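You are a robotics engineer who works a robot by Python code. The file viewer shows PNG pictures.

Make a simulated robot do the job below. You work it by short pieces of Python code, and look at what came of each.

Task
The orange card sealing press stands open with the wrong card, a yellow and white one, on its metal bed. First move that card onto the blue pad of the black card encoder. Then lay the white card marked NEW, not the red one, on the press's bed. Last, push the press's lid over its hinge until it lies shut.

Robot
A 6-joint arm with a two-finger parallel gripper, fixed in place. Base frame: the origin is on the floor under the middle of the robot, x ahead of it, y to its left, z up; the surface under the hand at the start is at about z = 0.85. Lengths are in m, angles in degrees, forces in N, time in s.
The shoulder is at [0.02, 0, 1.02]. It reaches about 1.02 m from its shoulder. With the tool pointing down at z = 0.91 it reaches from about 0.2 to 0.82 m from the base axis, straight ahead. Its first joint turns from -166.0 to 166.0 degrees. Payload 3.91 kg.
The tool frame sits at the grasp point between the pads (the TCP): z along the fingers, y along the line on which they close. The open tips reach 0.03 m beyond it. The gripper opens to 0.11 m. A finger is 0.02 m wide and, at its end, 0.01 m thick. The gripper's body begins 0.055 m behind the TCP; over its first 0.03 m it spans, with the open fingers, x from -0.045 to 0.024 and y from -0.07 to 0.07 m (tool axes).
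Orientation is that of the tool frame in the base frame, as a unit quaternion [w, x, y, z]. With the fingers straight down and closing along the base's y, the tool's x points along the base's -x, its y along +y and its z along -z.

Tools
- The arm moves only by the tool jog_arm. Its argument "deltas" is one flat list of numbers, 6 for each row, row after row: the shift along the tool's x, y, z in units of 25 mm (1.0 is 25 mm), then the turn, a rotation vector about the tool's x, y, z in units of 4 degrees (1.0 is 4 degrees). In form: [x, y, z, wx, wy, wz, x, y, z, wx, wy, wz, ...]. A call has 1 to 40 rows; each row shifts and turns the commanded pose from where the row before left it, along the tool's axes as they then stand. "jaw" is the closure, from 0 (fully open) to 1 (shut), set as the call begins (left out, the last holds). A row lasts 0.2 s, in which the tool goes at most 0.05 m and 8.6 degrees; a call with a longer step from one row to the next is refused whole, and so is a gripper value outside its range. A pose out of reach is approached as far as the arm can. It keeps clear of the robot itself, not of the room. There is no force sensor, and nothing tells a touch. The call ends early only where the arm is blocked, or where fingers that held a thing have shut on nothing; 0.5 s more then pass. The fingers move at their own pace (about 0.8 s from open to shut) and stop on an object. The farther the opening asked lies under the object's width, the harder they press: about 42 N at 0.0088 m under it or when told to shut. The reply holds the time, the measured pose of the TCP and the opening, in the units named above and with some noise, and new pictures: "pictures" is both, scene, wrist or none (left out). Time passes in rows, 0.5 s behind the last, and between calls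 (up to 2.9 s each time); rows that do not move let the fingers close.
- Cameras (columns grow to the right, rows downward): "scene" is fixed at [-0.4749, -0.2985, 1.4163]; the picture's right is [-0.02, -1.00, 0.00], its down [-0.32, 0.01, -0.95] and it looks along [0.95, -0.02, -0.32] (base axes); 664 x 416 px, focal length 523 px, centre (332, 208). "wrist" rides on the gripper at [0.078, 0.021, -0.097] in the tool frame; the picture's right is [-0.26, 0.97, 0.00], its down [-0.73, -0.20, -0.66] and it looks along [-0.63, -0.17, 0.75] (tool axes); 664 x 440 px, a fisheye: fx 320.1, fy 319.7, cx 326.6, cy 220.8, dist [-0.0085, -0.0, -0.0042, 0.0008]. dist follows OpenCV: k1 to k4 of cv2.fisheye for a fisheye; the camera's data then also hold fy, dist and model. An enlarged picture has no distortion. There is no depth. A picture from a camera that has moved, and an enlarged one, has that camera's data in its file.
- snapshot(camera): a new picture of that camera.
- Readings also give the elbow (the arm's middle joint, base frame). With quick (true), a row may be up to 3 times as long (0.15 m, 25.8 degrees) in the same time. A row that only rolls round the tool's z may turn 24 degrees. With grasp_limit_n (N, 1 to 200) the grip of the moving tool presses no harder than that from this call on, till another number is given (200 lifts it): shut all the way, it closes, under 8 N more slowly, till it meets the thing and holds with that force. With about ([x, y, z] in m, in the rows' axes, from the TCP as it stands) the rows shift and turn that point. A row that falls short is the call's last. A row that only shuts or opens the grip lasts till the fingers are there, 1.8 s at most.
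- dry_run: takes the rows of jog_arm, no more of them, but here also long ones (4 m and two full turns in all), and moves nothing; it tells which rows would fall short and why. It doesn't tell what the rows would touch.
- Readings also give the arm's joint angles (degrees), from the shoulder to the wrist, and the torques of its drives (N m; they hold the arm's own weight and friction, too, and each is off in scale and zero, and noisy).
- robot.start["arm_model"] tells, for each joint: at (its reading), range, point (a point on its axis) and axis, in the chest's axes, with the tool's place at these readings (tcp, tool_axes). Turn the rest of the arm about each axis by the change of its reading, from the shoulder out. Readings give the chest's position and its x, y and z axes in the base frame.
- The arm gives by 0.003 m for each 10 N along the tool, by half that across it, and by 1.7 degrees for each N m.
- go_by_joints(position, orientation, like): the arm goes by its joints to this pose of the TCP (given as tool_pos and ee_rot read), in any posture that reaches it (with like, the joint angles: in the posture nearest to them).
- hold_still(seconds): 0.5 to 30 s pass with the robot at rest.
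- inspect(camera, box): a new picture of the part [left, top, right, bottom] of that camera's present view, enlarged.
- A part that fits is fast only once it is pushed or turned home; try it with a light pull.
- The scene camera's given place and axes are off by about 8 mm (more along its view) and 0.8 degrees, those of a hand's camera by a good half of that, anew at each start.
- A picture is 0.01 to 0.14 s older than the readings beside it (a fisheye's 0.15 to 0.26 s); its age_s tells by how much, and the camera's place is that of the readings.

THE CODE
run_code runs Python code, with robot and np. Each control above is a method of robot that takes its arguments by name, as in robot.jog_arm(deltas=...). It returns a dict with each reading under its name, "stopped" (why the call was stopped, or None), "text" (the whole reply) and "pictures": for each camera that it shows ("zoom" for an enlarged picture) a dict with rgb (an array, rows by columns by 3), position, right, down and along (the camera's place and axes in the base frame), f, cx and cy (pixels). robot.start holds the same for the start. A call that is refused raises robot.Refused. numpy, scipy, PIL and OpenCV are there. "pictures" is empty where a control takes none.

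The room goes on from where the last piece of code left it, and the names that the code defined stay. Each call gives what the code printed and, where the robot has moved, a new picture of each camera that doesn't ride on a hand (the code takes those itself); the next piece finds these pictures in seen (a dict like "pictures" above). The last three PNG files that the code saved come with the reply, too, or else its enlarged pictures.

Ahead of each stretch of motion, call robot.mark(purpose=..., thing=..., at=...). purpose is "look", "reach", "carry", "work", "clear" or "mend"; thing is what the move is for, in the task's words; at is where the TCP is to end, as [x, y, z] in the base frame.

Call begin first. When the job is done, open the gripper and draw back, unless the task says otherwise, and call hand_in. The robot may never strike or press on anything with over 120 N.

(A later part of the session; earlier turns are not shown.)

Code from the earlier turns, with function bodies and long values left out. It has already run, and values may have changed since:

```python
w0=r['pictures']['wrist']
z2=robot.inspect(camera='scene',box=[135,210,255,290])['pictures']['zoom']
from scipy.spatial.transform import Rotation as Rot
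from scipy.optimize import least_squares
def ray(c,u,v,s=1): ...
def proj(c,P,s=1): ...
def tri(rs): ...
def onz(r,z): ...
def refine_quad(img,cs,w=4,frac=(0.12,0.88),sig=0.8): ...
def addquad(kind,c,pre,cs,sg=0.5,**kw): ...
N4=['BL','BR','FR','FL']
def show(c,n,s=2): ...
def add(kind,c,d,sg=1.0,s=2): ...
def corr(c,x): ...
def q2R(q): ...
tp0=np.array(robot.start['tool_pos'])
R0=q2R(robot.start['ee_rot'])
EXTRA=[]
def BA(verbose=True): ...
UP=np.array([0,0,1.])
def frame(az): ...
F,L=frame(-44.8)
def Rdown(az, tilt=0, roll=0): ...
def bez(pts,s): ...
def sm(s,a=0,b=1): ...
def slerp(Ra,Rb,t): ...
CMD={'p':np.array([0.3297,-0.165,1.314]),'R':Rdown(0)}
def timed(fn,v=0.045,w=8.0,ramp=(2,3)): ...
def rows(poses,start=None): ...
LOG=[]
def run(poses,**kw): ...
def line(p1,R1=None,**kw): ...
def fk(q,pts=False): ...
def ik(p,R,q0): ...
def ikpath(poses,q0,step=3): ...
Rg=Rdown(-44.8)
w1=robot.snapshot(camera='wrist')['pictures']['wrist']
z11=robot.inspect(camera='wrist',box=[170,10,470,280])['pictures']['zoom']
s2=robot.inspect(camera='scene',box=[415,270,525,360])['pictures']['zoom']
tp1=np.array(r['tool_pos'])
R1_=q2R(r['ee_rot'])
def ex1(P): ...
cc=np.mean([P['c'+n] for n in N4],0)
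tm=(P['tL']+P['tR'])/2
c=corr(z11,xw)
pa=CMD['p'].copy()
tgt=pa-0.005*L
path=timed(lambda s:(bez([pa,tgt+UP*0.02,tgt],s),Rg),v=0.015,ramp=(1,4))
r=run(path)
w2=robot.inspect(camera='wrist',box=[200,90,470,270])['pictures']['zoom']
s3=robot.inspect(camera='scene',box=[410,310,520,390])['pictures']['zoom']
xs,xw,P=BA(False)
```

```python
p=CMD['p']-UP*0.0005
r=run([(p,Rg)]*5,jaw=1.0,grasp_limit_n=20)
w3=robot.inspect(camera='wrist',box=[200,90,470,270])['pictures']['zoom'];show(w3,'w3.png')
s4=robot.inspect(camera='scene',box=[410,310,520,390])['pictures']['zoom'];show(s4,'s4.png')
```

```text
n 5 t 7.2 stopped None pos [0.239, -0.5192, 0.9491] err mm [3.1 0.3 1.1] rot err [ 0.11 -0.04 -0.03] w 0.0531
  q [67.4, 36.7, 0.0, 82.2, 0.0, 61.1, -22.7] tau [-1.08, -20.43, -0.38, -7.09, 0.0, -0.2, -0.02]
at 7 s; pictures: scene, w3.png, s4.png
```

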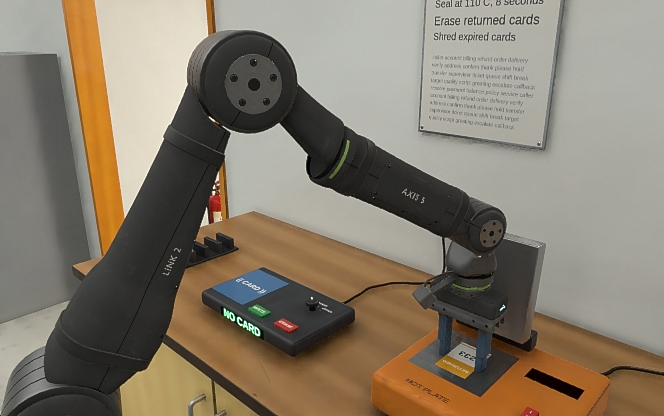

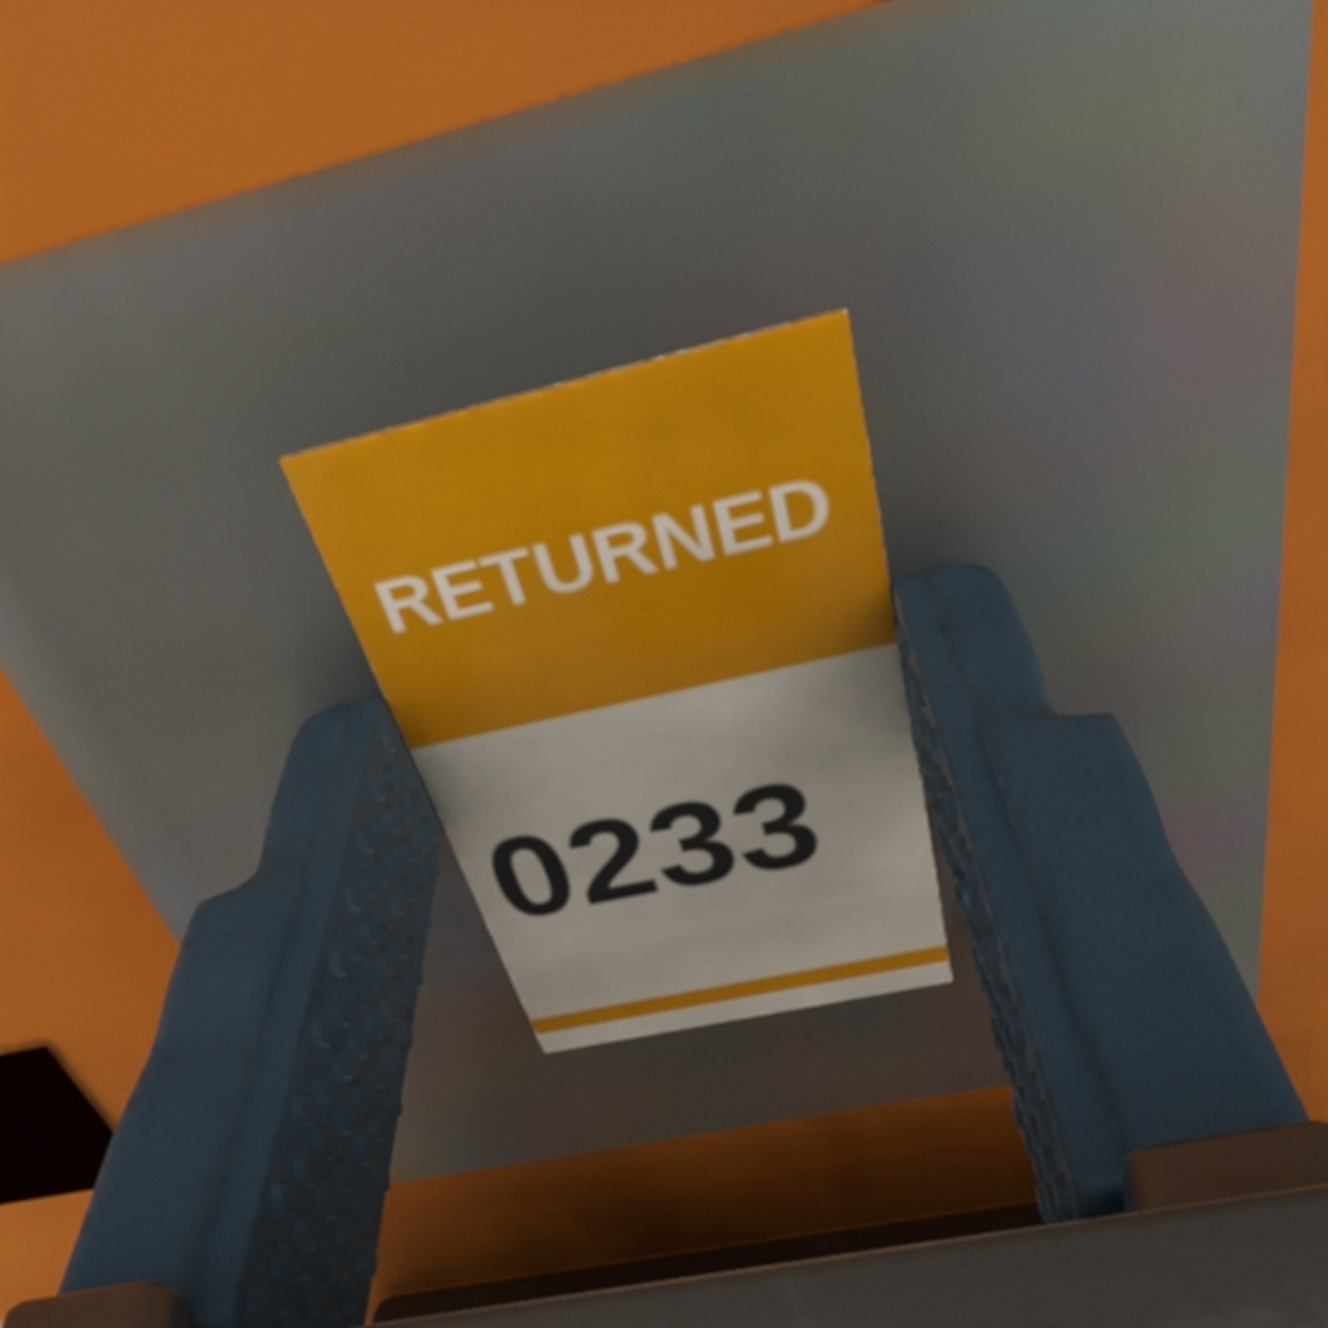

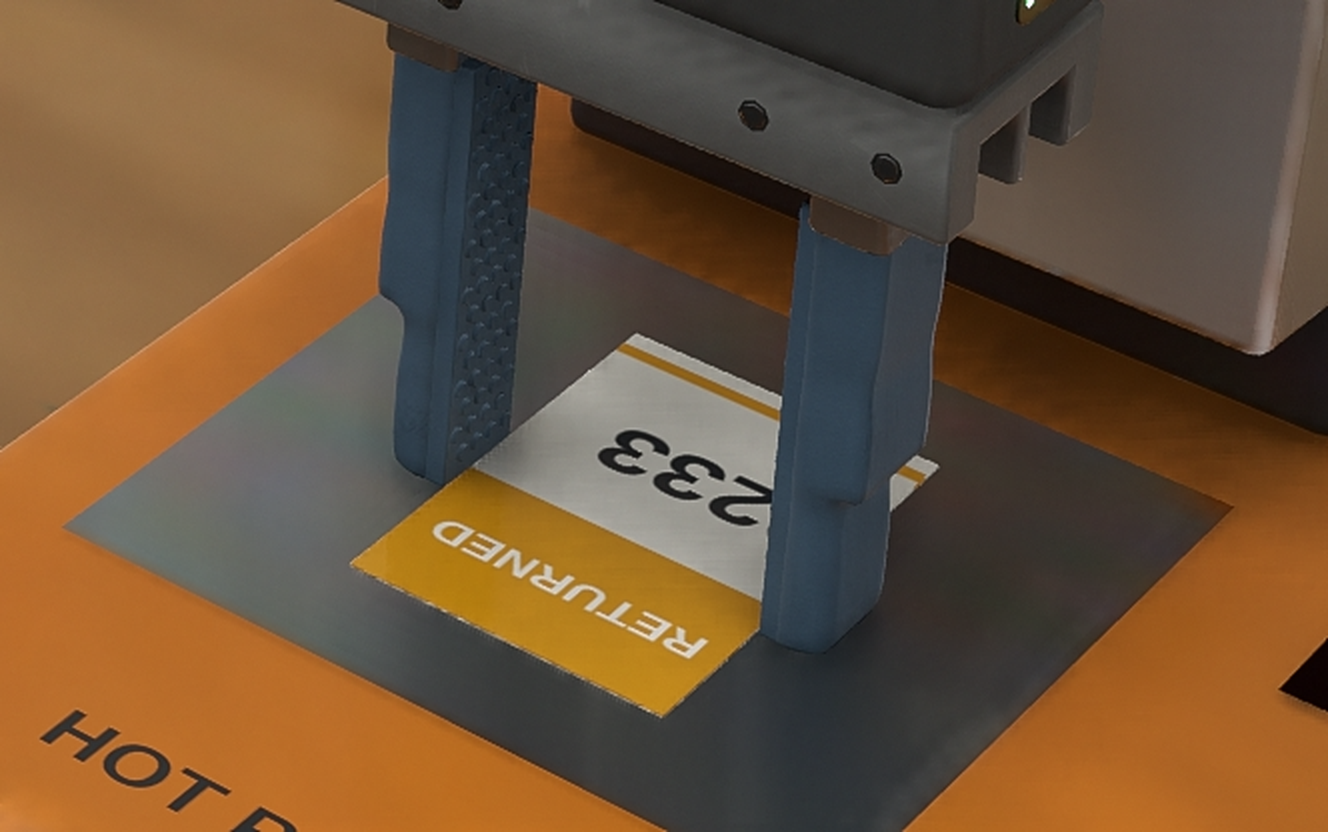

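```python
pad=np.mean([P['p'+n] for n in N4],0); bed=np.mean([P['b'+n] for n in N4],0); print(pad,bed)
off=CMD['p']-bed; print(off)
robot.mark(purpose='carry',thing='yellow and white card',at=(pad+off+UP*0.002).tolist())
r=run(line(CMD['p']+UP*0.022,v=0.012,ramp=(2,0)))
w4=robot.inspect(camera='wrist',box=[200,90,470,270])['pictures']['zoom'];show(w4,'w4.png',1)
s5=robot.inspect(camera='scene',box=[410,310,520,390])['pictures']['zoom'];show(s5,'s5.png',1)
c0=np.array([(952,981),(545,1053),(279,458),(847,308)])/2
print(refine_quad(w3['rgb'],c0),refine_quad(w4['rgb'],c0))
```

```text
[ 0.5711 -0.1363  0.8881] [ 0.2413 -0.5234  0.919 ]
[-0.0054  0.0039  0.029 ]
n 3 t 8.2 stopped None pos [0.2369, -0.5191, 0.9696] err mm [ 1.   0.4 -0.4] rot err [ 0.06 -0.15 -0.03] w 0.0532
  q [67.3, 35.3, 0.0, 81.3, 0.0, 63.4, -22.6] tau [-0.99, -22.44, -0.22, -8.96, -0.02, 0.03, -0.04]
[[476.53   490.9635]
 [272.1409 526.935 ]
 [139.139  229.1195]
 [423.2914 153.8424]] [[476.6466 490.8834]
 [272.0813 526.8776]
 [138.9119 228.7579]
 [423.4122 153.3603]]
at 8 s; pictures: scene, w4.png, s5.png
```

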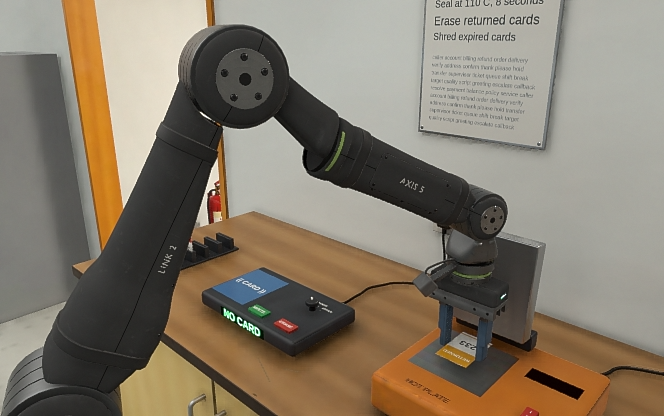

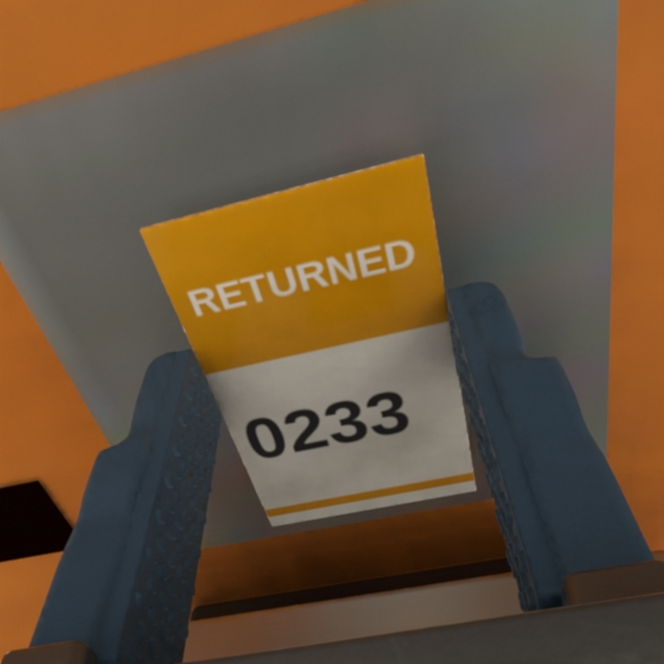

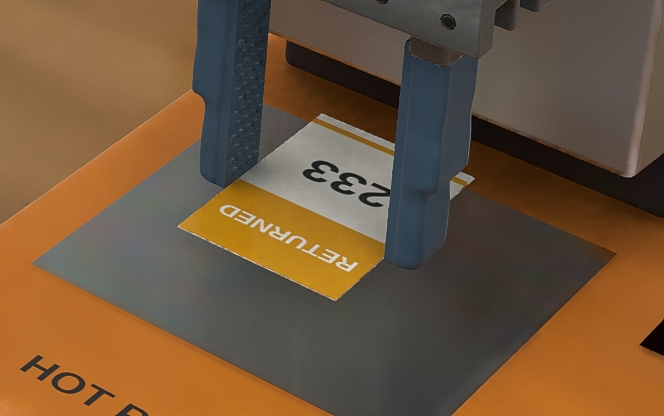

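```python
pa=CMD['p'].copy(); tgt=pad+off+UP*0.012
path=timed(lambda s:(bez([pa,pa+UP*0.04+0.02*L-0.01*F,tgt+UP*0.09-0.08*L,tgt+UP*0.05,tgt],s),Rg),v=0.042,ramp=(3,4))
print(np.array([[(p-pad)@F,(p-pad)@L,p[2]-.03] for p,_ in path]))
r=run(path)
w5=robot.inspect(camera='wrist',box=[140,20,500,290])['pictures']['zoom'];show(w5,'w5.png')
s6=robot.inspect(camera='scene',box=[195,245,305,320])['pictures']['zoom'];show(s6,'s6.png')
print([proj(corr(w5,xw),P['p'+n],2).round() for n in N4])
```

```text
[[ 0.0303 -0.5008  0.9464]
 [ 0.0275 -0.4823  0.9534]
 [ 0.0242 -0.4532  0.9596]
 [ 0.0204 -0.4138  0.9648]
 [ 0.017  -0.3741  0.9682]
 [ 0.0137 -0.3343  0.9702]
 [ 0.0107 -0.2945  0.9712]
 [ 0.0078 -0.2546  0.9711]
 [ 0.005  -0.2148  0.9699]
 [ 0.0024 -0.175   0.9675]
 [-0.0001 -0.1353  0.9635]
 [-0.0023 -0.0959  0.9575]
 [-0.0044 -0.0571  0.9482]
 [-0.0057 -0.0276  0.9361]
 [-0.0064 -0.0089  0.9213]
 [-0.0065 -0.0019  0.9071]
 [-0.0066 -0.0011  0.8992]]
n 17 t 12.0 stopped None pos [0.5668, -0.1304, 0.9306] err mm [1.1 2.1 1.4] rot err [ 0.06 -0.15 -0.03] w 0.0532
  q [13.5, 38.2, 0.0, 83.1, 0.0, 58.6, 31.2] tau [-0.34, -23.86, -0.42, -8.53, 0.18, -0.1, -0.07]
[array([1027., 1010.]), array([ 560., 1089.]), array([257., 554.]), array([1010.,  330.])]
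at 12 s; pictures: scene, w5.png, s6.png
```

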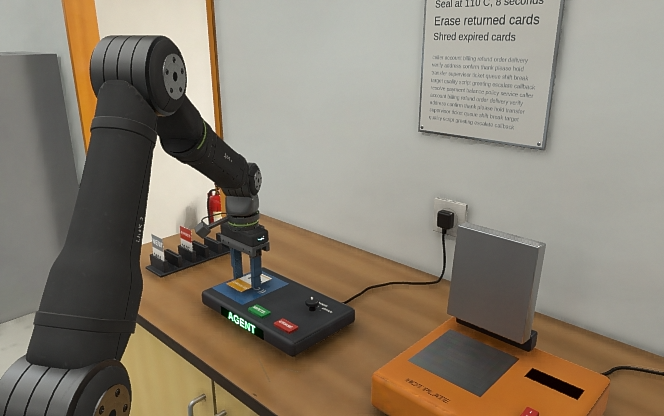

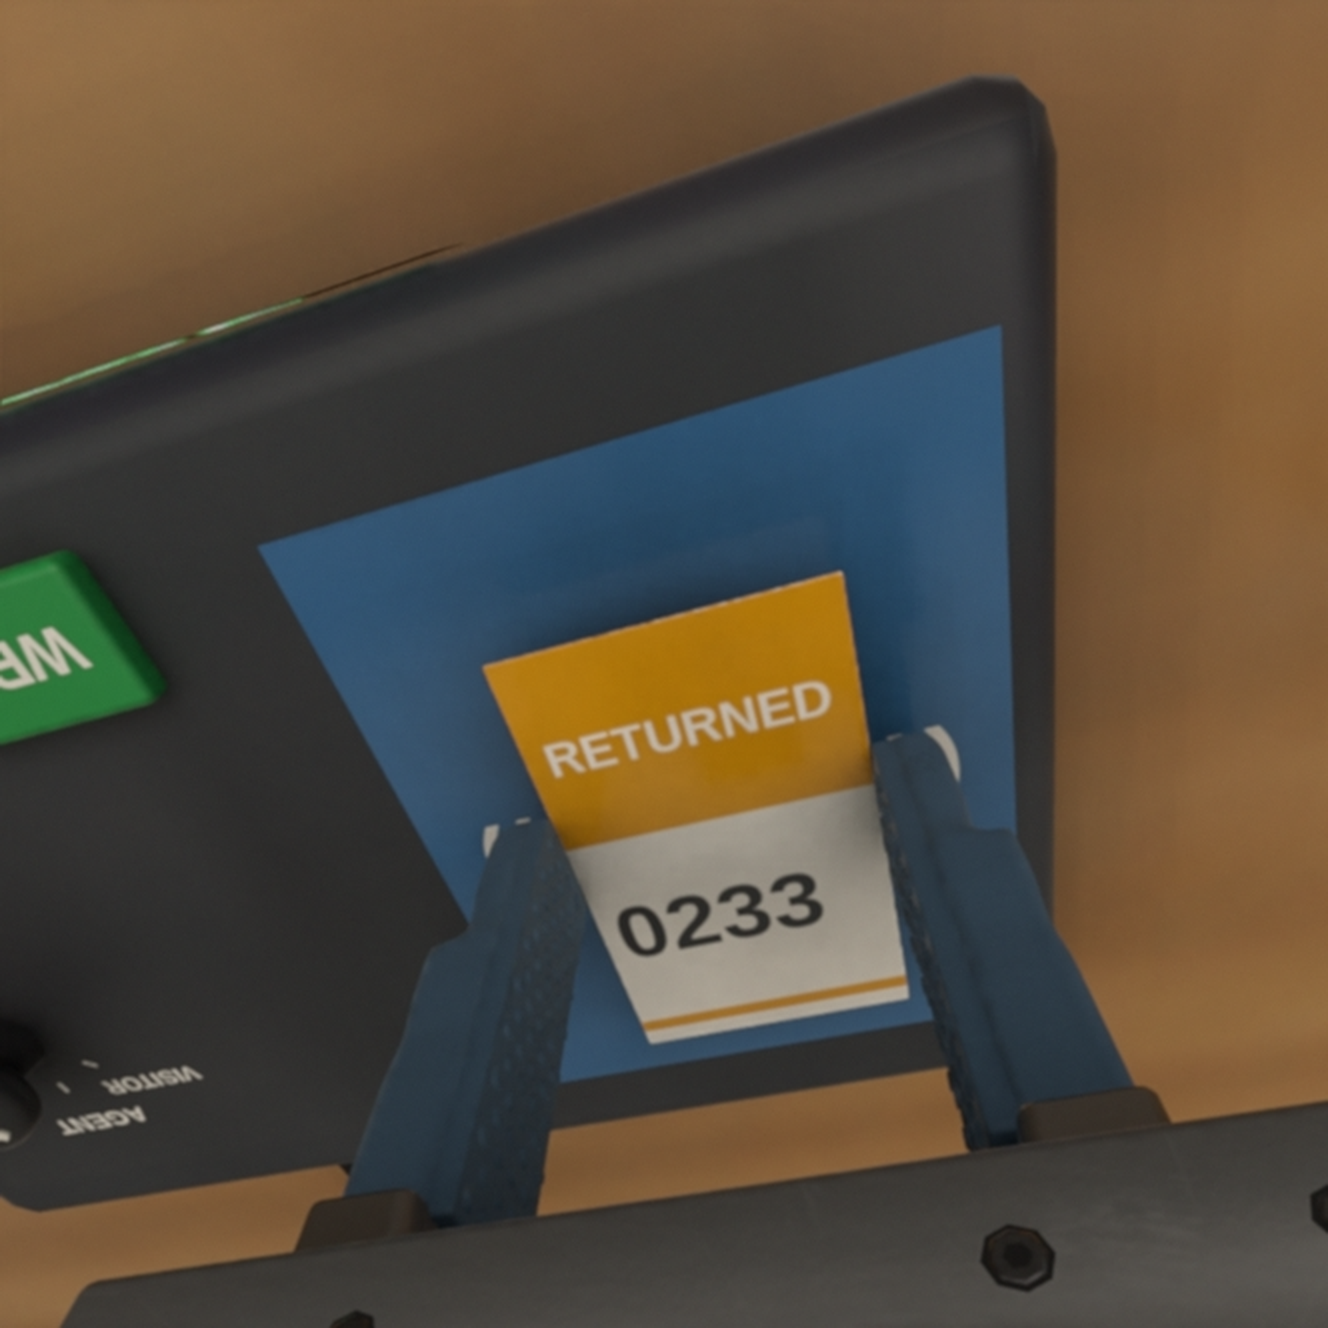

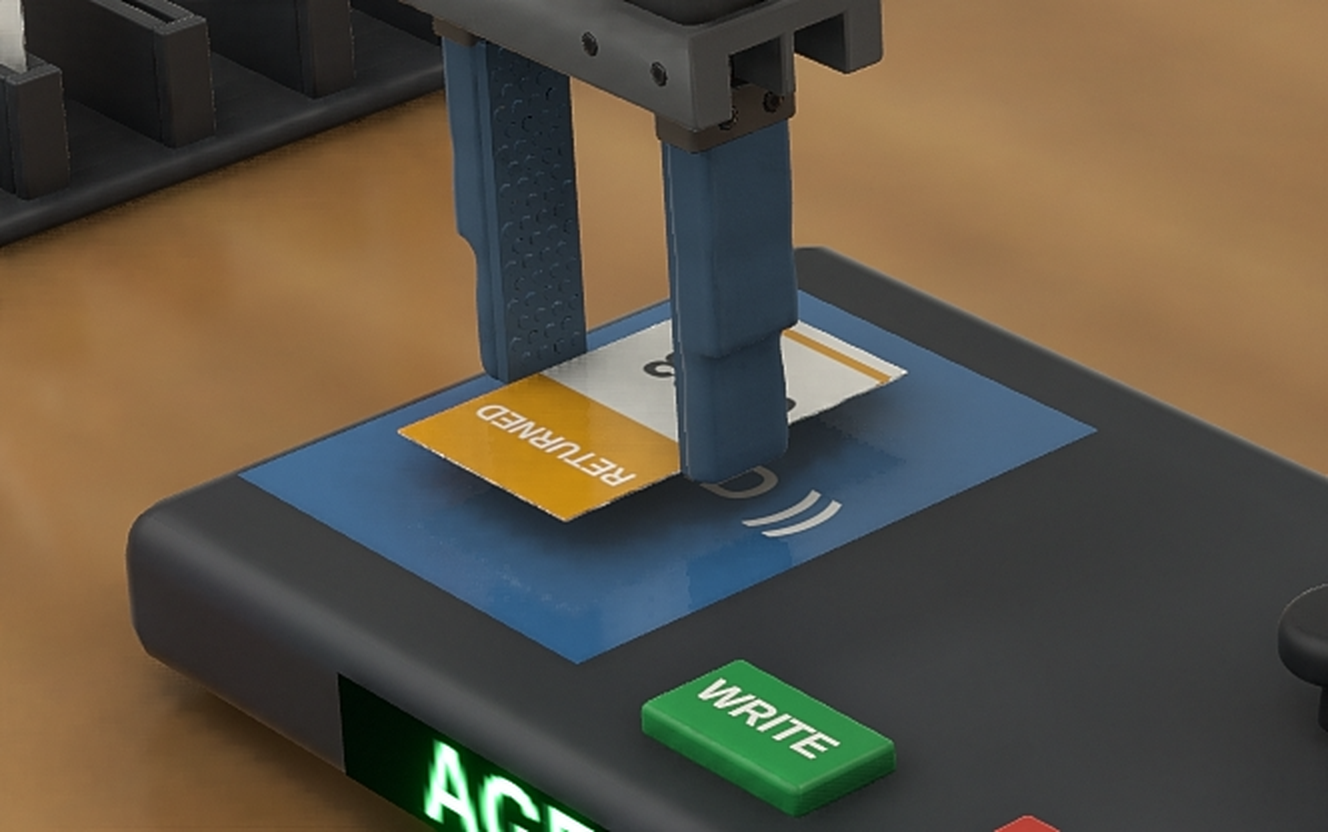

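```python
add('w',w5,{'pFR':(257,546),'pFL':(1001,324),'kFR':(483,665),'kFL':(842,571),'kBR':(650,1044)},1.0)
add('s',s6,{'pFR':(579,663),'pFL':(238,475),'pBR':(1099,430),'kFR':(566,520),'kFL':(397,431),'kBR':(908,372)},1.2)
xs,xw,P=BA(False)
for n in ['kFL','kFR','kBR','pFL','pFR','pBR','pBL','eTL','eTR','bFL']: print(n,P[n])
c2=corr(z2,xs)
nTL=onz(ray(c2,210,247,2),P['eTL'][2]);nTR=onz(ray(c2,327,302,2),P['eTL'][2]);print(nTL,nTR,np.linalg.norm(nTL-nTR))
w6=robot.snapshot(camera='wrist')['pictures']['wrist'];show(w6,'w6.png')
u=proj(w6,nTR);print(u)
w7=robot.inspect(camera='wrist',box=[int(u[0]-40),int(u[1]-40),min(663,int(u[0]+40)),int(u[1]+60)])['pictures']['zoom'];show(w7,'w7.png')
```

```text
kFL [ 0.5602 -0.0845  0.899 ]
kFR [ 0.5218 -0.1232  0.8991]
kBR [ 0.5832 -0.1834  0.8998]
pFL [ 0.5626 -0.0512  0.8883]
pFR [ 0.4855 -0.1293  0.8882]
pBR [ 0.5778 -0.2216  0.8882]
pBL [ 0.6561 -0.1429  0.8882]
eTL [0.8162 0.0772 0.941 ]
eTR [0.778  0.0384 0.9411]
bFL [ 0.241  -0.4317  0.919 ]
[0.7579 0.1335 0.941 ] [0.7216 0.0951 0.941 ] 0.052802721552436864
[738.7053  82.6068]
Traceback (most recent call last):
  File "code15", line 10, in <module>
    w7=robot.inspect(camera='wrist',box=[int(u[0]-40),int(u[1]-40),min(663,int(u[0]+40)),int(u[1]+60)])['pictures']['zoom'];show(w7,'w7.png')
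       ~~~~~~~~~~~~~^^^^^^^^^^^^^^^^^^^^^^^^^^^^^^^^^^^^^^^^^^^^^^^^^^^^^^^^^^^^^^^^^^^^^^^^^^^^^^^^^^^
Refused: 698 is not a number from 0 to 664
at 12 s; pictures: w6.png
```

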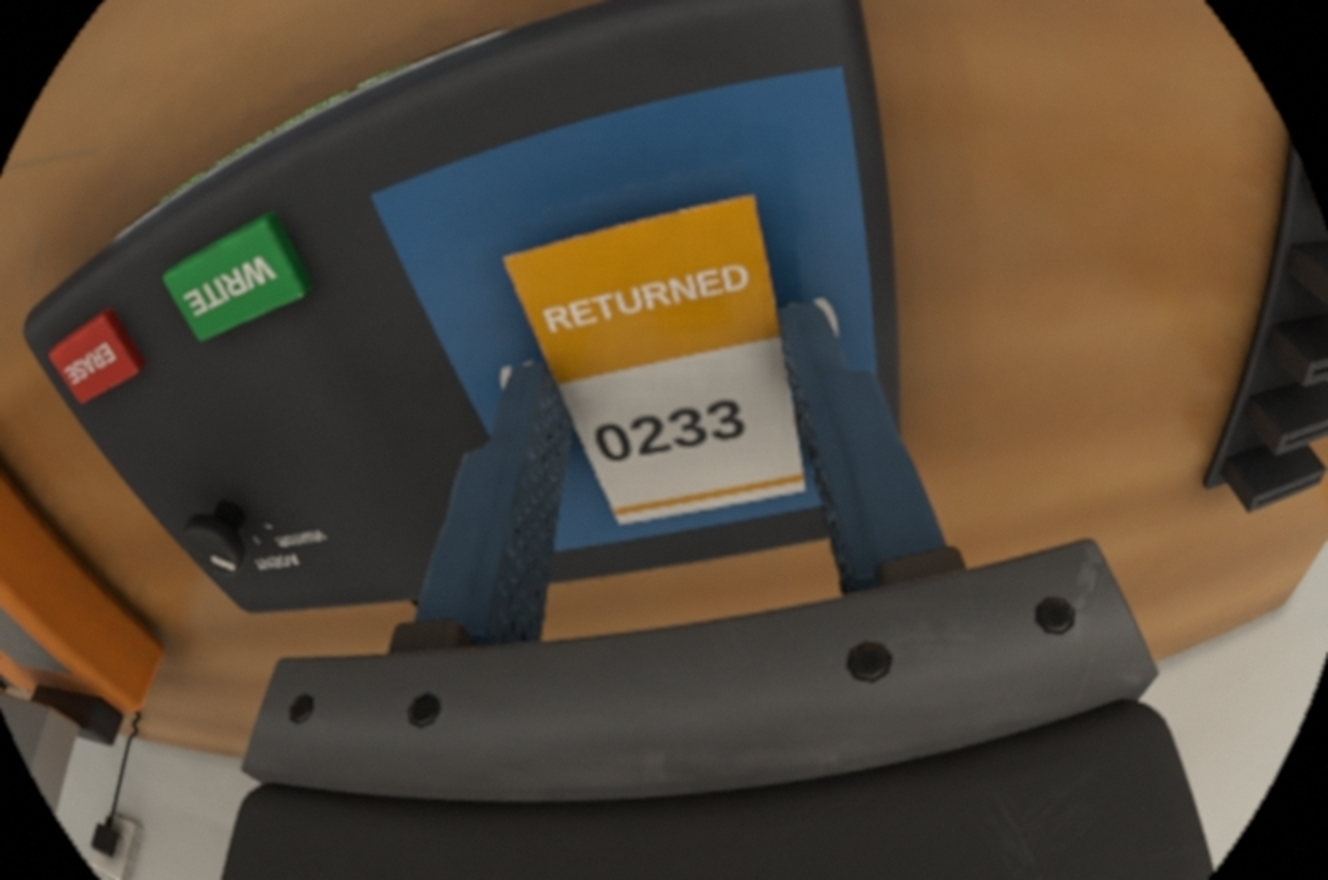

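```python
r=run(line(CMD['p']-UP*0.0105-0.001*L,v=0.007,ramp=(0,2)))
robot.mark(purpose='clear',thing='yellow and white card',at=CMD['p'].tolist())
r=run([(CMD['p'].copy(),Rg)],jaw=0.28)
w8=robot.inspect(camera='wrist',box=[140,20,500,290])['pictures']['zoom'];show(w8,'w8.png',1)
s7=robot.inspect(camera='scene',box=[135,215,205,285])['pictures']['zoom'];show(s7,'s7.png')
T=58; Rr=Rdown(-44.8,T); corner=np.array([-0.01,0,0.03])
ntop=np.array([0.742,0.115,0.941])
gp=ntop-UP*0.023+F*0.0045-Rr@corner
pre=gp-Rr[:,2]*0.035
pa=CMD['p'].copy()
path2=timed(lambda s:(bez([pa,pa+UP*0.07,pa+UP*0.09+0.08*L-0.04*F,pre-Rr[:,2]*0.06,pre],s),slerp(Rg,Rr,sm(s,0.1,0.92))),ramp=(2,3))
print(robot.dry_run(deltas=rows(path2))['text']); q=ikpath(path2,r['joint angles'],2)
print(np.array([[(p+R[:,2]*.03-bed)@F,(p-bed)@L,(p+R[:,2]*.03)[2],(p+R@[.078,.021,-.097])[2]] for p,R in path2]),(ntop-bed)@F,(ntop-bed)@L)
```

```text
n 3 t 13.0 stopped None pos [0.5666, -0.1329, 0.9197] err mm [1.6 0.3 1. ] rot err [ 0.06 -0.15 -0.03] w 0.0532
  q [13.6, 39.0, 0.0, 83.5, 0.0, 57.4, 31.1] tau [-0.96, -23.27, -0.34, -7.52, 0.13, -0.13, -0.06]
n 1 t 13.8 stopped None pos [0.5664, -0.1328, 0.9197] err mm [1.4 0.4 1. ] rot err [ 0.06 -0.15 -0.03] w 0.0791
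  q [13.6, 39.0, 0.0, 83.6, 0.0, 57.4, 31.1] tau [-0.42, -24.33, -0.33, -8.14, 0.14, -0.03, -0.12]
every row is in reach
0 [ 0.5655 -0.1317  0.9328] [14. 38.  0. 83.  0. 59. 31.] 0.0
2 [ 0.5807 -0.0853  0.9754] [ 7. 33.  0. 85. -6. 56. 41.] 0.0
4 [ 0.6025 -0.0215  0.9854] [ -4.  31.   0.  88. -24.  47.  63.] 0.0
6 [0.6282 0.0471 0.9834] [-15.  35.   0.  88. -48.  47.  90.] 0.0
8 [0.6625 0.1223 0.9704] [-24.  43.   0.  82. -66.  55. 110.] 0.0
10 [0.6946 0.1577 0.9503] [-27.  51.   0.  74. -70.  59. 114.] 0.0
11 [0.7023 0.1544 0.944 ] [-26.  52.   0.  73. -71.  58. 113.] 0.0
[[-0.0459  0.5064  0.9028  1.0298]
 [-0.0518  0.5191  0.927   1.0525]
 [-0.0635  0.55    0.9457  1.06  ]
 [-0.0743  0.5799  0.9536  1.0543]
 [-0.0853  0.6106  0.9579  1.0431]
 [-0.0967  0.6429  0.9599  1.0282]
 [-0.1086  0.6774  0.96    1.0101]
 [-0.121   0.7151  0.9578  0.9889]
 [-0.1321  0.7549  0.9525  0.9657]
 [-0.1367  0.7849  0.9446  0.9477]
 [-0.1328  0.8027  0.9344  0.9355]
 [-0.125   0.8058  0.9281  0.9292]] -0.09452088627768283 0.8057735075273269
at 14 s; pictures: scene, w8.png, s7.png
```

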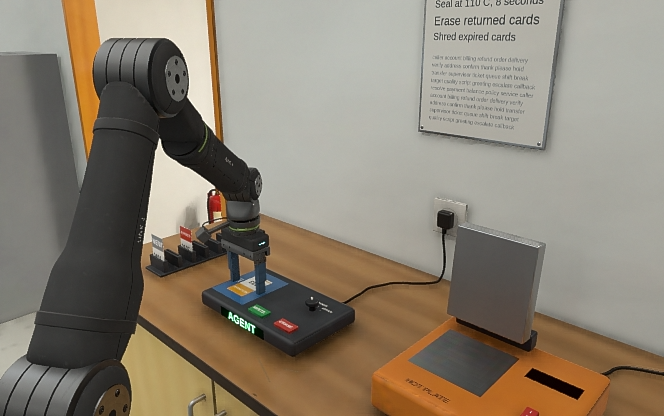

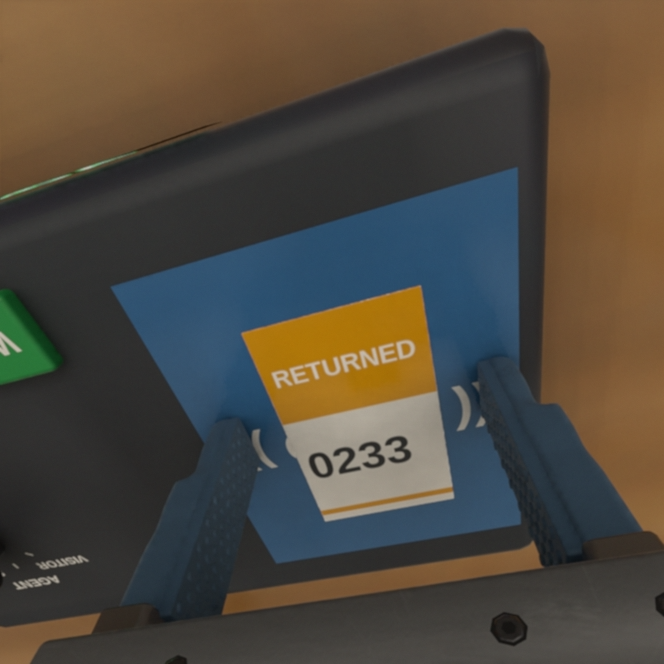

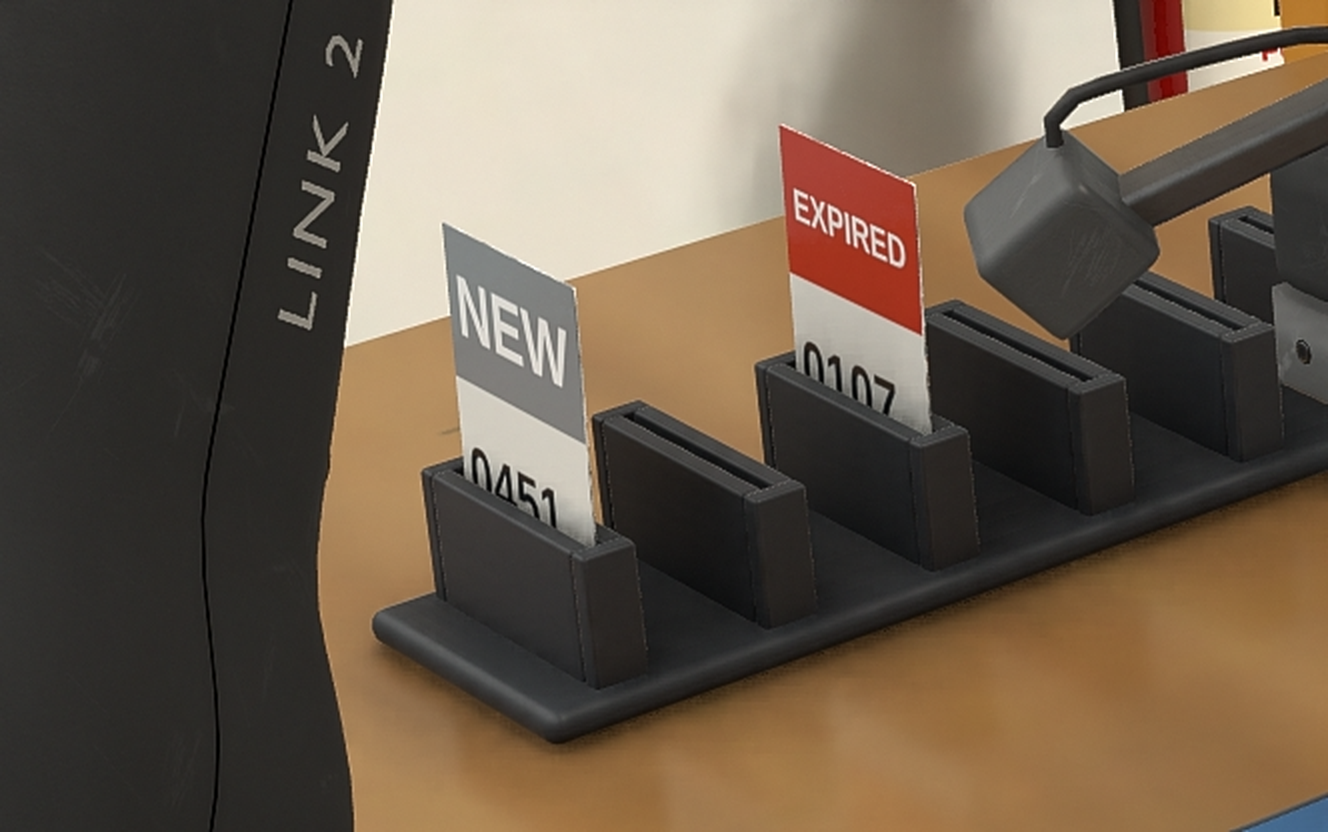

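```python
path2=timed(lambda s:(bez([pa,pa+UP*0.07,pa+UP*0.09+0.08*L-0.05*F,pre-Rr[:,2]*0.06,pre],s),slerp(Rg,Rr,sm(s,0.1,0.92))),v=0.04,w=7.5,ramp=(2,3))
robot.mark(purpose='reach',thing='white card marked NEW',at=gp.tolist())
r=run(path2)
w9=robot.snapshot(camera='wrist')['pictures']['wrist'];show(w9,'w9.png')
w10=robot.inspect(camera='wrist',box=[210,70,470,260])['pictures']['zoom'];show(w10,'w10.png')
s8=robot.inspect(camera='scene',box=[110,205,210,285])['pictures']['zoom'];show(s8,'s8.png')
```

```text
n 13 t 16.9 stopped None pos [0.7021, 0.1532, 0.9448] err mm [-0.2 -1.2  0.8] rot err [0.01 0.18 0.06] w 0.0791
  q [-26.2, 51.5, 0.0, 72.9, -70.5, 58.2, 113.4] tau [-0.8, -28.86, -0.43, -8.28, -0.82, 0.26, -0.02]
at 17 s; pictures: scene, w9.png, w10.png, s8.png
```

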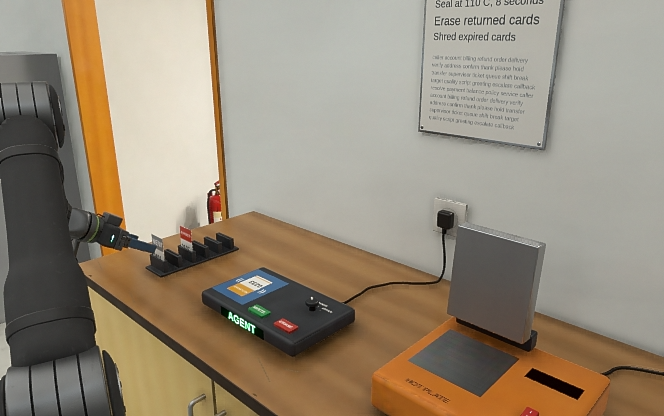

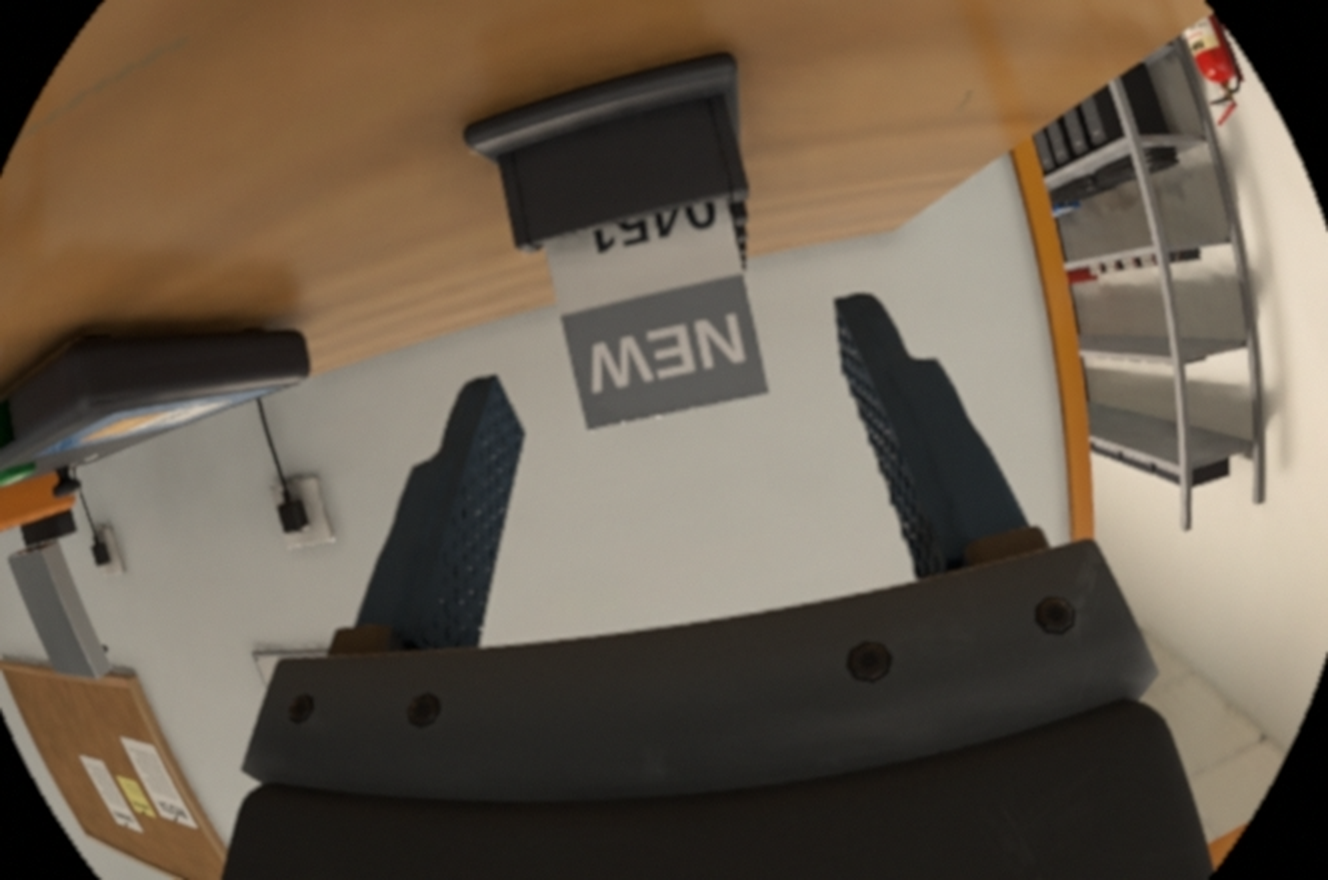

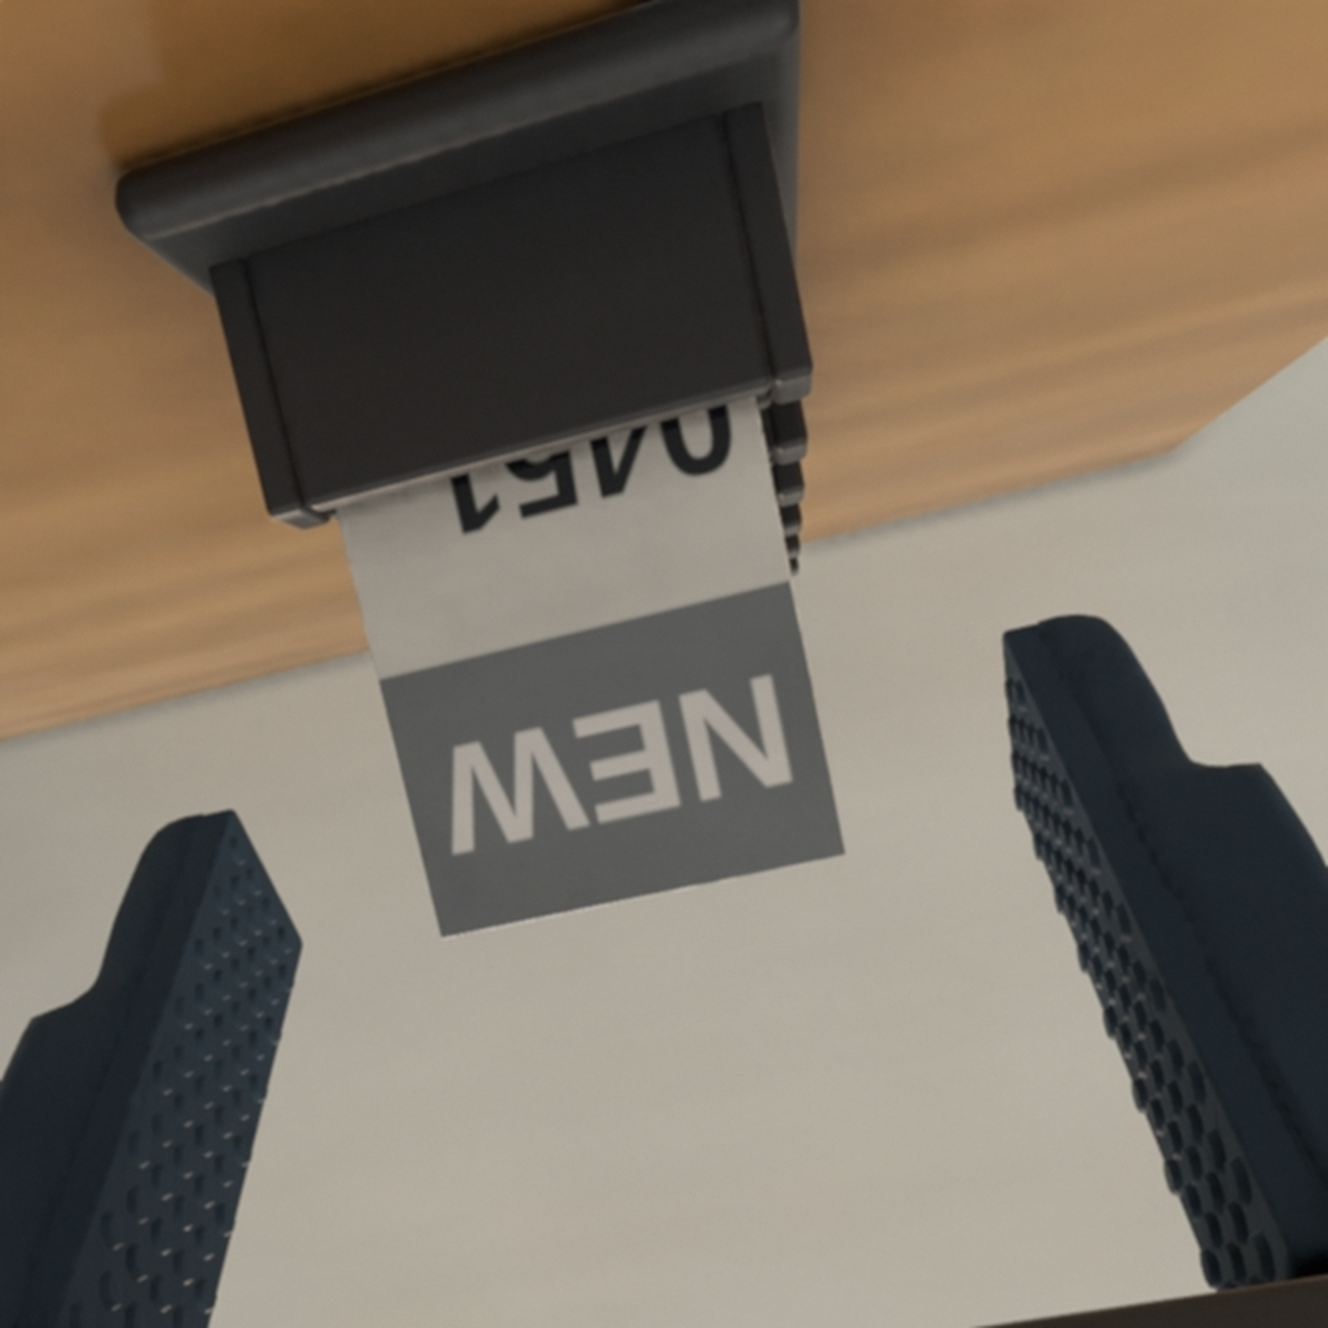

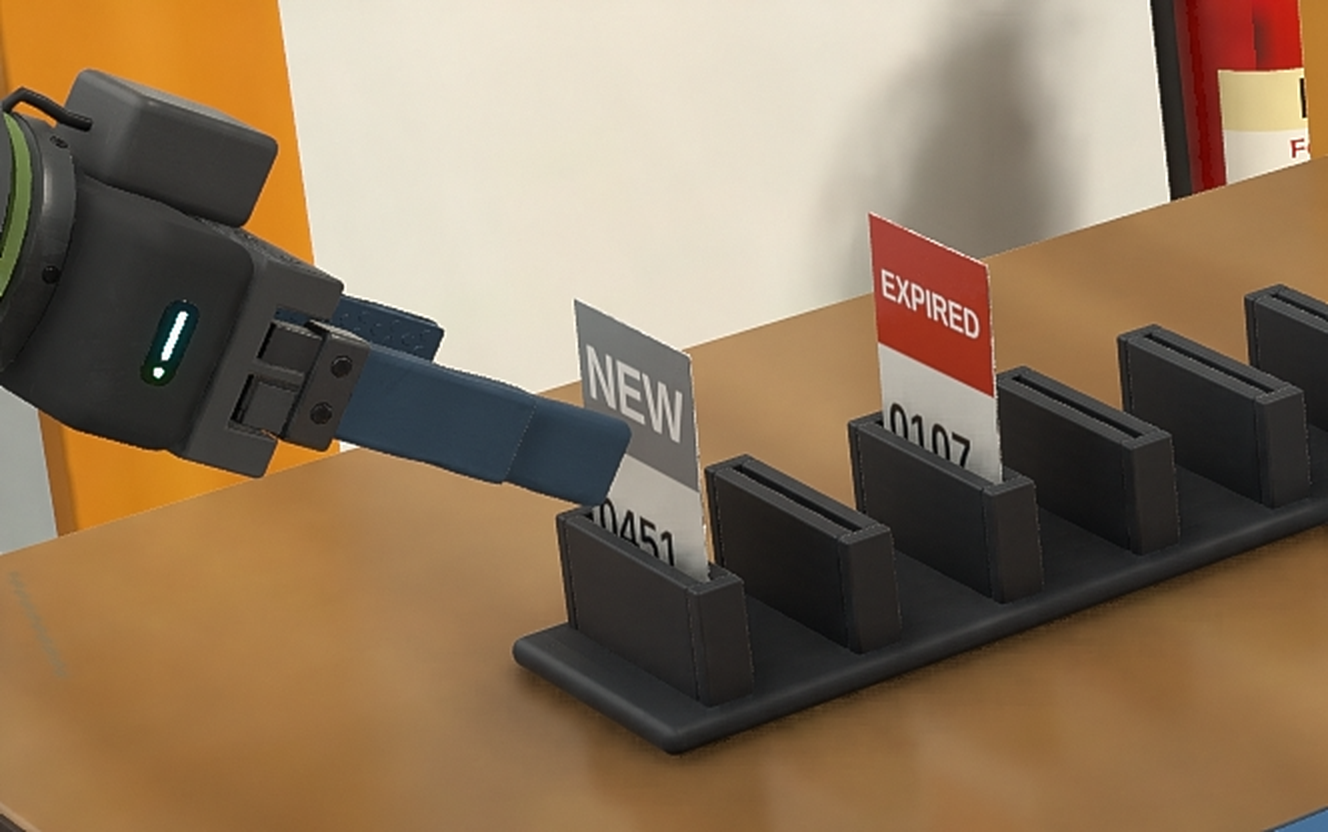

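```python
addquad('w',w10,'n',np.array([(845,853),(442,937),(380,680),(789,581)])/2,1.0)
addquad('s',s7,'n',np.array([(442,223),(575,287),(586,446),(457,375)])/2,1.2,w=2)
add('w',w10,{'vL':(1003,633)},1.5)
add('s',s8,{'vLb':(445,329)},1.5)
EXTRA.append(lambda P:[(np.linalg.norm(P['nBL']-P['nBR'])+np.linalg.norm(P['nFL']-P['nFR'])-np.linalg.norm(P['cBL']-P['cBR'])-np.linalg.norm(P['cFL']-P['cFR']))/2/.0002])
xs,xw,P=BA(False); print(xs,xw)
tp=np.array(r['tool_pos']);Rm=q2R(r['ee_rot'])
cm=tp+Rm@corner
for n in N4: d=P['n'+n]-cm; print(n,P['n'+n],'rel corner F,L,z',np.array([d@F,d@L,d[2]]))
print(np.linalg.norm(P['nBL']-P['nBR']),np.linalg.norm(P['nFL']-P['nFR']),np.linalg.norm(P['cBL']-P['cBR']),np.linalg.norm(P['cFL']-P['cFR']),np.linalg.norm(P['nBL']-P['nFL']))
# camera-only estimate, referenced to the yellow card held at the tips
def pnp(c,uv,obj,g):
    def f(x): return np.concatenate([proj(c,x[:3]+Rot.from_rotvec(x[3:]).as_matrix()@g[1]@o)-u for o,u in zip(obj,uv)])
    s=least_squares(f,np.r_[g[0],0,0,0]); return s.x[:3],Rot.from_rotvec(s.x[3:]).as_matrix()@g[1],np.abs(s.fun).max()
def intool(c,rr):
    R=q2R(rr['ee_rot']);p=np.array(rr['tool_pos']);d=dict(c)
    d['position']=R.T@(c['position']-p)
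    for k in('right','down','along'): d[k]=R.T@c[k]
    return d
for c_,rr in [(w0,robot.start),(w1,LOG[0][2]),(w2,LOG[1][2]),(w3,LOG[2][2]),(w5,LOG[4][2]),(w10,r)]:
    d=intool(c_,rr);print(d['position'],d['along'],d['right'])
ct=intool(corr(w3,xw),LOG[2][2])
def toolcam(c):
    d=dict(c)
    for k in('position','right','down','along'): d[k]=ct[k]
    return d
o=pnp(toolcam(w3),refine_quad(w3['rgb'],c0),np.array([[-.043,.027,0],[-.043,-.027,0],[.043,-.027,0],[.043,.027,0]]),(np.array([0,0,.03]),np.eye(3)));print('yellow in tool',o)
uv=refine_quad(w10['rgb'],np.array([(845,853),(442,937),(380,680),(789,581)])/2)
o=pnp(toolcam(w10),uv,np.array([[0,.027,0],[0,-.027,0],[0,-.027,-.0346],[0,.027,-.0346]]),(Rr.T@(ntop-pre),Rr.T@np.array([F,L,UP]).T))
d=Rr@(o[0]-corner);print('new top rel corner',d@F,d@L,d[2],np.array([F,L,UP])@Rr@o[1],o[2])
```

```text
n [[0.3, 0.5], [-0.4, -0.1], [-0.6, -0.0], [0.5, -0.1]]
n [[0.1, -0.3], [-0.3, 1.4], [1.2, 0.2], [-0.6, 0.1]]
[-0.0044 -0.0107 -0.0051  0.0016  0.0039  0.0029] [-0.0028 -0.0013 -0.0023  0.0064 -0.0044 -0.0044]
BL [0.7569 0.1314 0.944 ] rel corner F,L,z [0.0236 0.0232 0.0068]
BR [0.7189 0.0929 0.944 ] rel corner F,L,z [ 0.0237 -0.0309  0.0067]
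FR [0.7183 0.0935 0.9095] rel corner F,L,z [ 0.0228 -0.0309 -0.0278]
FL [0.7558 0.1321 0.9097] rel corner F,L,z [ 0.0223  0.0229 -0.0276]
0.05404630200771782 0.05381918649564553 0.05412770619460086 0.05390693548411812 0.03440359786336334
[ 0.079   0.0203 -0.0951] [-0.6337 -0.168   0.7551] [-0.2574  0.9663 -0.001 ]
[ 0.0788  0.0224 -0.0967] [-0.6344 -0.1659  0.755 ] [-0.2572  0.9663 -0.0038]
[ 0.0797  0.0214 -0.0973] [-0.6331 -0.1692  0.7554] [-0.2583  0.9661 -0.0002]
[ 0.0806  0.0188 -0.0981] [-0.6331 -0.1674  0.7557] [-0.2558  0.9667 -0.0003]
[ 0.0783  0.0216 -0.0967] [-0.6314 -0.1681  0.7569] [-0.2574  0.9663 -0.0001]
[ 0.0788  0.0215 -0.0962] [-0.634  -0.1707  0.7543] [-0.2582  0.9661  0.0016]
yellow in tool (array([-0.0041, -0.0018,  0.0253]), array([[ 1.    ,  0.0049, -0.0025],
       [-0.0049,  1.    ,  0.004 ],
       [ 0.0025, -0.004 ,  1.    ]]), np.float64(0.1288608082214182))
new top rel corner 0.02249677098226135 -0.006382928453468966 0.005968577423509203 [[ 0.9998 -0.0022  0.0219]
 [ 0.0021  1.      0.0032]
 [-0.0219 -0.0031  0.9998]] 0.5150772367090326
at 17 s; pictures: none, as the robot has not moved
```

```python
zt=0.0253+0.0006
c=toolcam(w10)
tips={k:onz(ray(c,*u,2),zt) for k,u in dict(Rf=(233,809),Rb=(303,944),Lf=(1003,632)).items()};print(tips)
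dx=np.array([-(tips['Rf'][0]+tips['Rb'][0])/2,0.0018,0.03-zt]);print(dx)
ct['position']=ct['position']+dx; print(ct['position'])
o=pnp(toolcam(w10),uv,np.array([[0,.027,0],[0,-.027,0],[0,-.027,-.0344],[0,.027,-.0344]]),(Rr.T@(ntop-pre),Rr.T@np.array([F,L,UP]).T))
d=Rr@(o[0]-corner);print('new top rel corner',d@F,d@L,d[2],np.array([F,L,UP])@Rr@o[1],o[2])
# cross-check by scene: left finger's upper inner corner
c8=corr(s8,xs);oo,dd=ray(c8,446,329,2); nt=(P['nBL']+P['nBR'])/2
Lc=nt@L-d@L+0.0398; X=oo+dd*(Lc-oo@L)/(dd@L); print('scene check',(nt-X)@F,(nt-X)[2])
```

```text
{'Rf': array([ 0.0108, -0.0424,  0.0259]), 'Rb': array([-0.0087, -0.0423,  0.0259]), 'Lf': array([0.0111, 0.0387, 0.0259])}
[-0.001   0.0018  0.0041]
[ 0.0827  0.0185 -0.0949]
new top rel corner 0.02593896802164892 -0.004571946734752447 0.004580821000438729 [[ 0.9996 -0.0181  0.0216]
 [ 0.018   0.9998  0.0034]
 [-0.0217 -0.003   0.9998]] 0.44213235537074524
scene check 0.024602832491362917 0.005221006691554897
at 17 s; pictures: none, as the robot has not moved
```

```python
pa=CMD['p'].copy(); gp=pa+0.0298*F-0.0043*L-0.020*UP
r=run(timed(lambda s:(bez([pa,gp-Rr[:,2]*0.018,gp],s),Rr),v=0.016,ramp=(1,2)))
w11=robot.inspect(camera='wrist',box=[210,70,470,260])['pictures']['zoom'];show(w11,'w11.png')
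s9=robot.inspect(camera='scene',box=[120,220,200,285])['pictures']['zoom'];show(s9,'s9.png')
band=np.array([[0,.027,0],[0,-.027,0],[0,-.027,-.0344],[0,.027,-.0344]])
g0=o[0]-Rr.T@(gp-pa)
uv=refine_quad(w11['rgb'],[proj(toolcam(w11),g0+o[1]@b) for b in band],w=7)
o2=pnp(toolcam(w11),uv,band,(g0,o[1]))
d=Rr@(o2[0]-corner);print('new top rel corner',d@F,d@L,d[2],np.array([F,L,UP])@Rr@o2[1],o2[2],'depth',(corner-o2[0])@o2[1][:,0])
```

```text
n 4 t 18.0 stopped None pos [0.7202, 0.1314, 0.9248] err mm [-0.2  1.   0.8] rot err [0.01 0.18 0.06] w 0.0791
  q [-23.7, 54.0, 0.0, 71.5, -72.3, 55.8, 113.8] tau [-0.6, -28.89, -0.37, -8.5, -0.84, 0.19, -0.04]
new top rel corner -0.004263059425530222 -0.002068215299165838 0.02509323591694314 [[ 0.9996 -0.0171  0.0218]
 [ 0.017   0.9998  0.0071]
 [-0.022  -0.0067  0.9997]] 1.2416289211410572 depth 0.004847382146258104
at 18 s; pictures: scene, w11.png, s9.png
```

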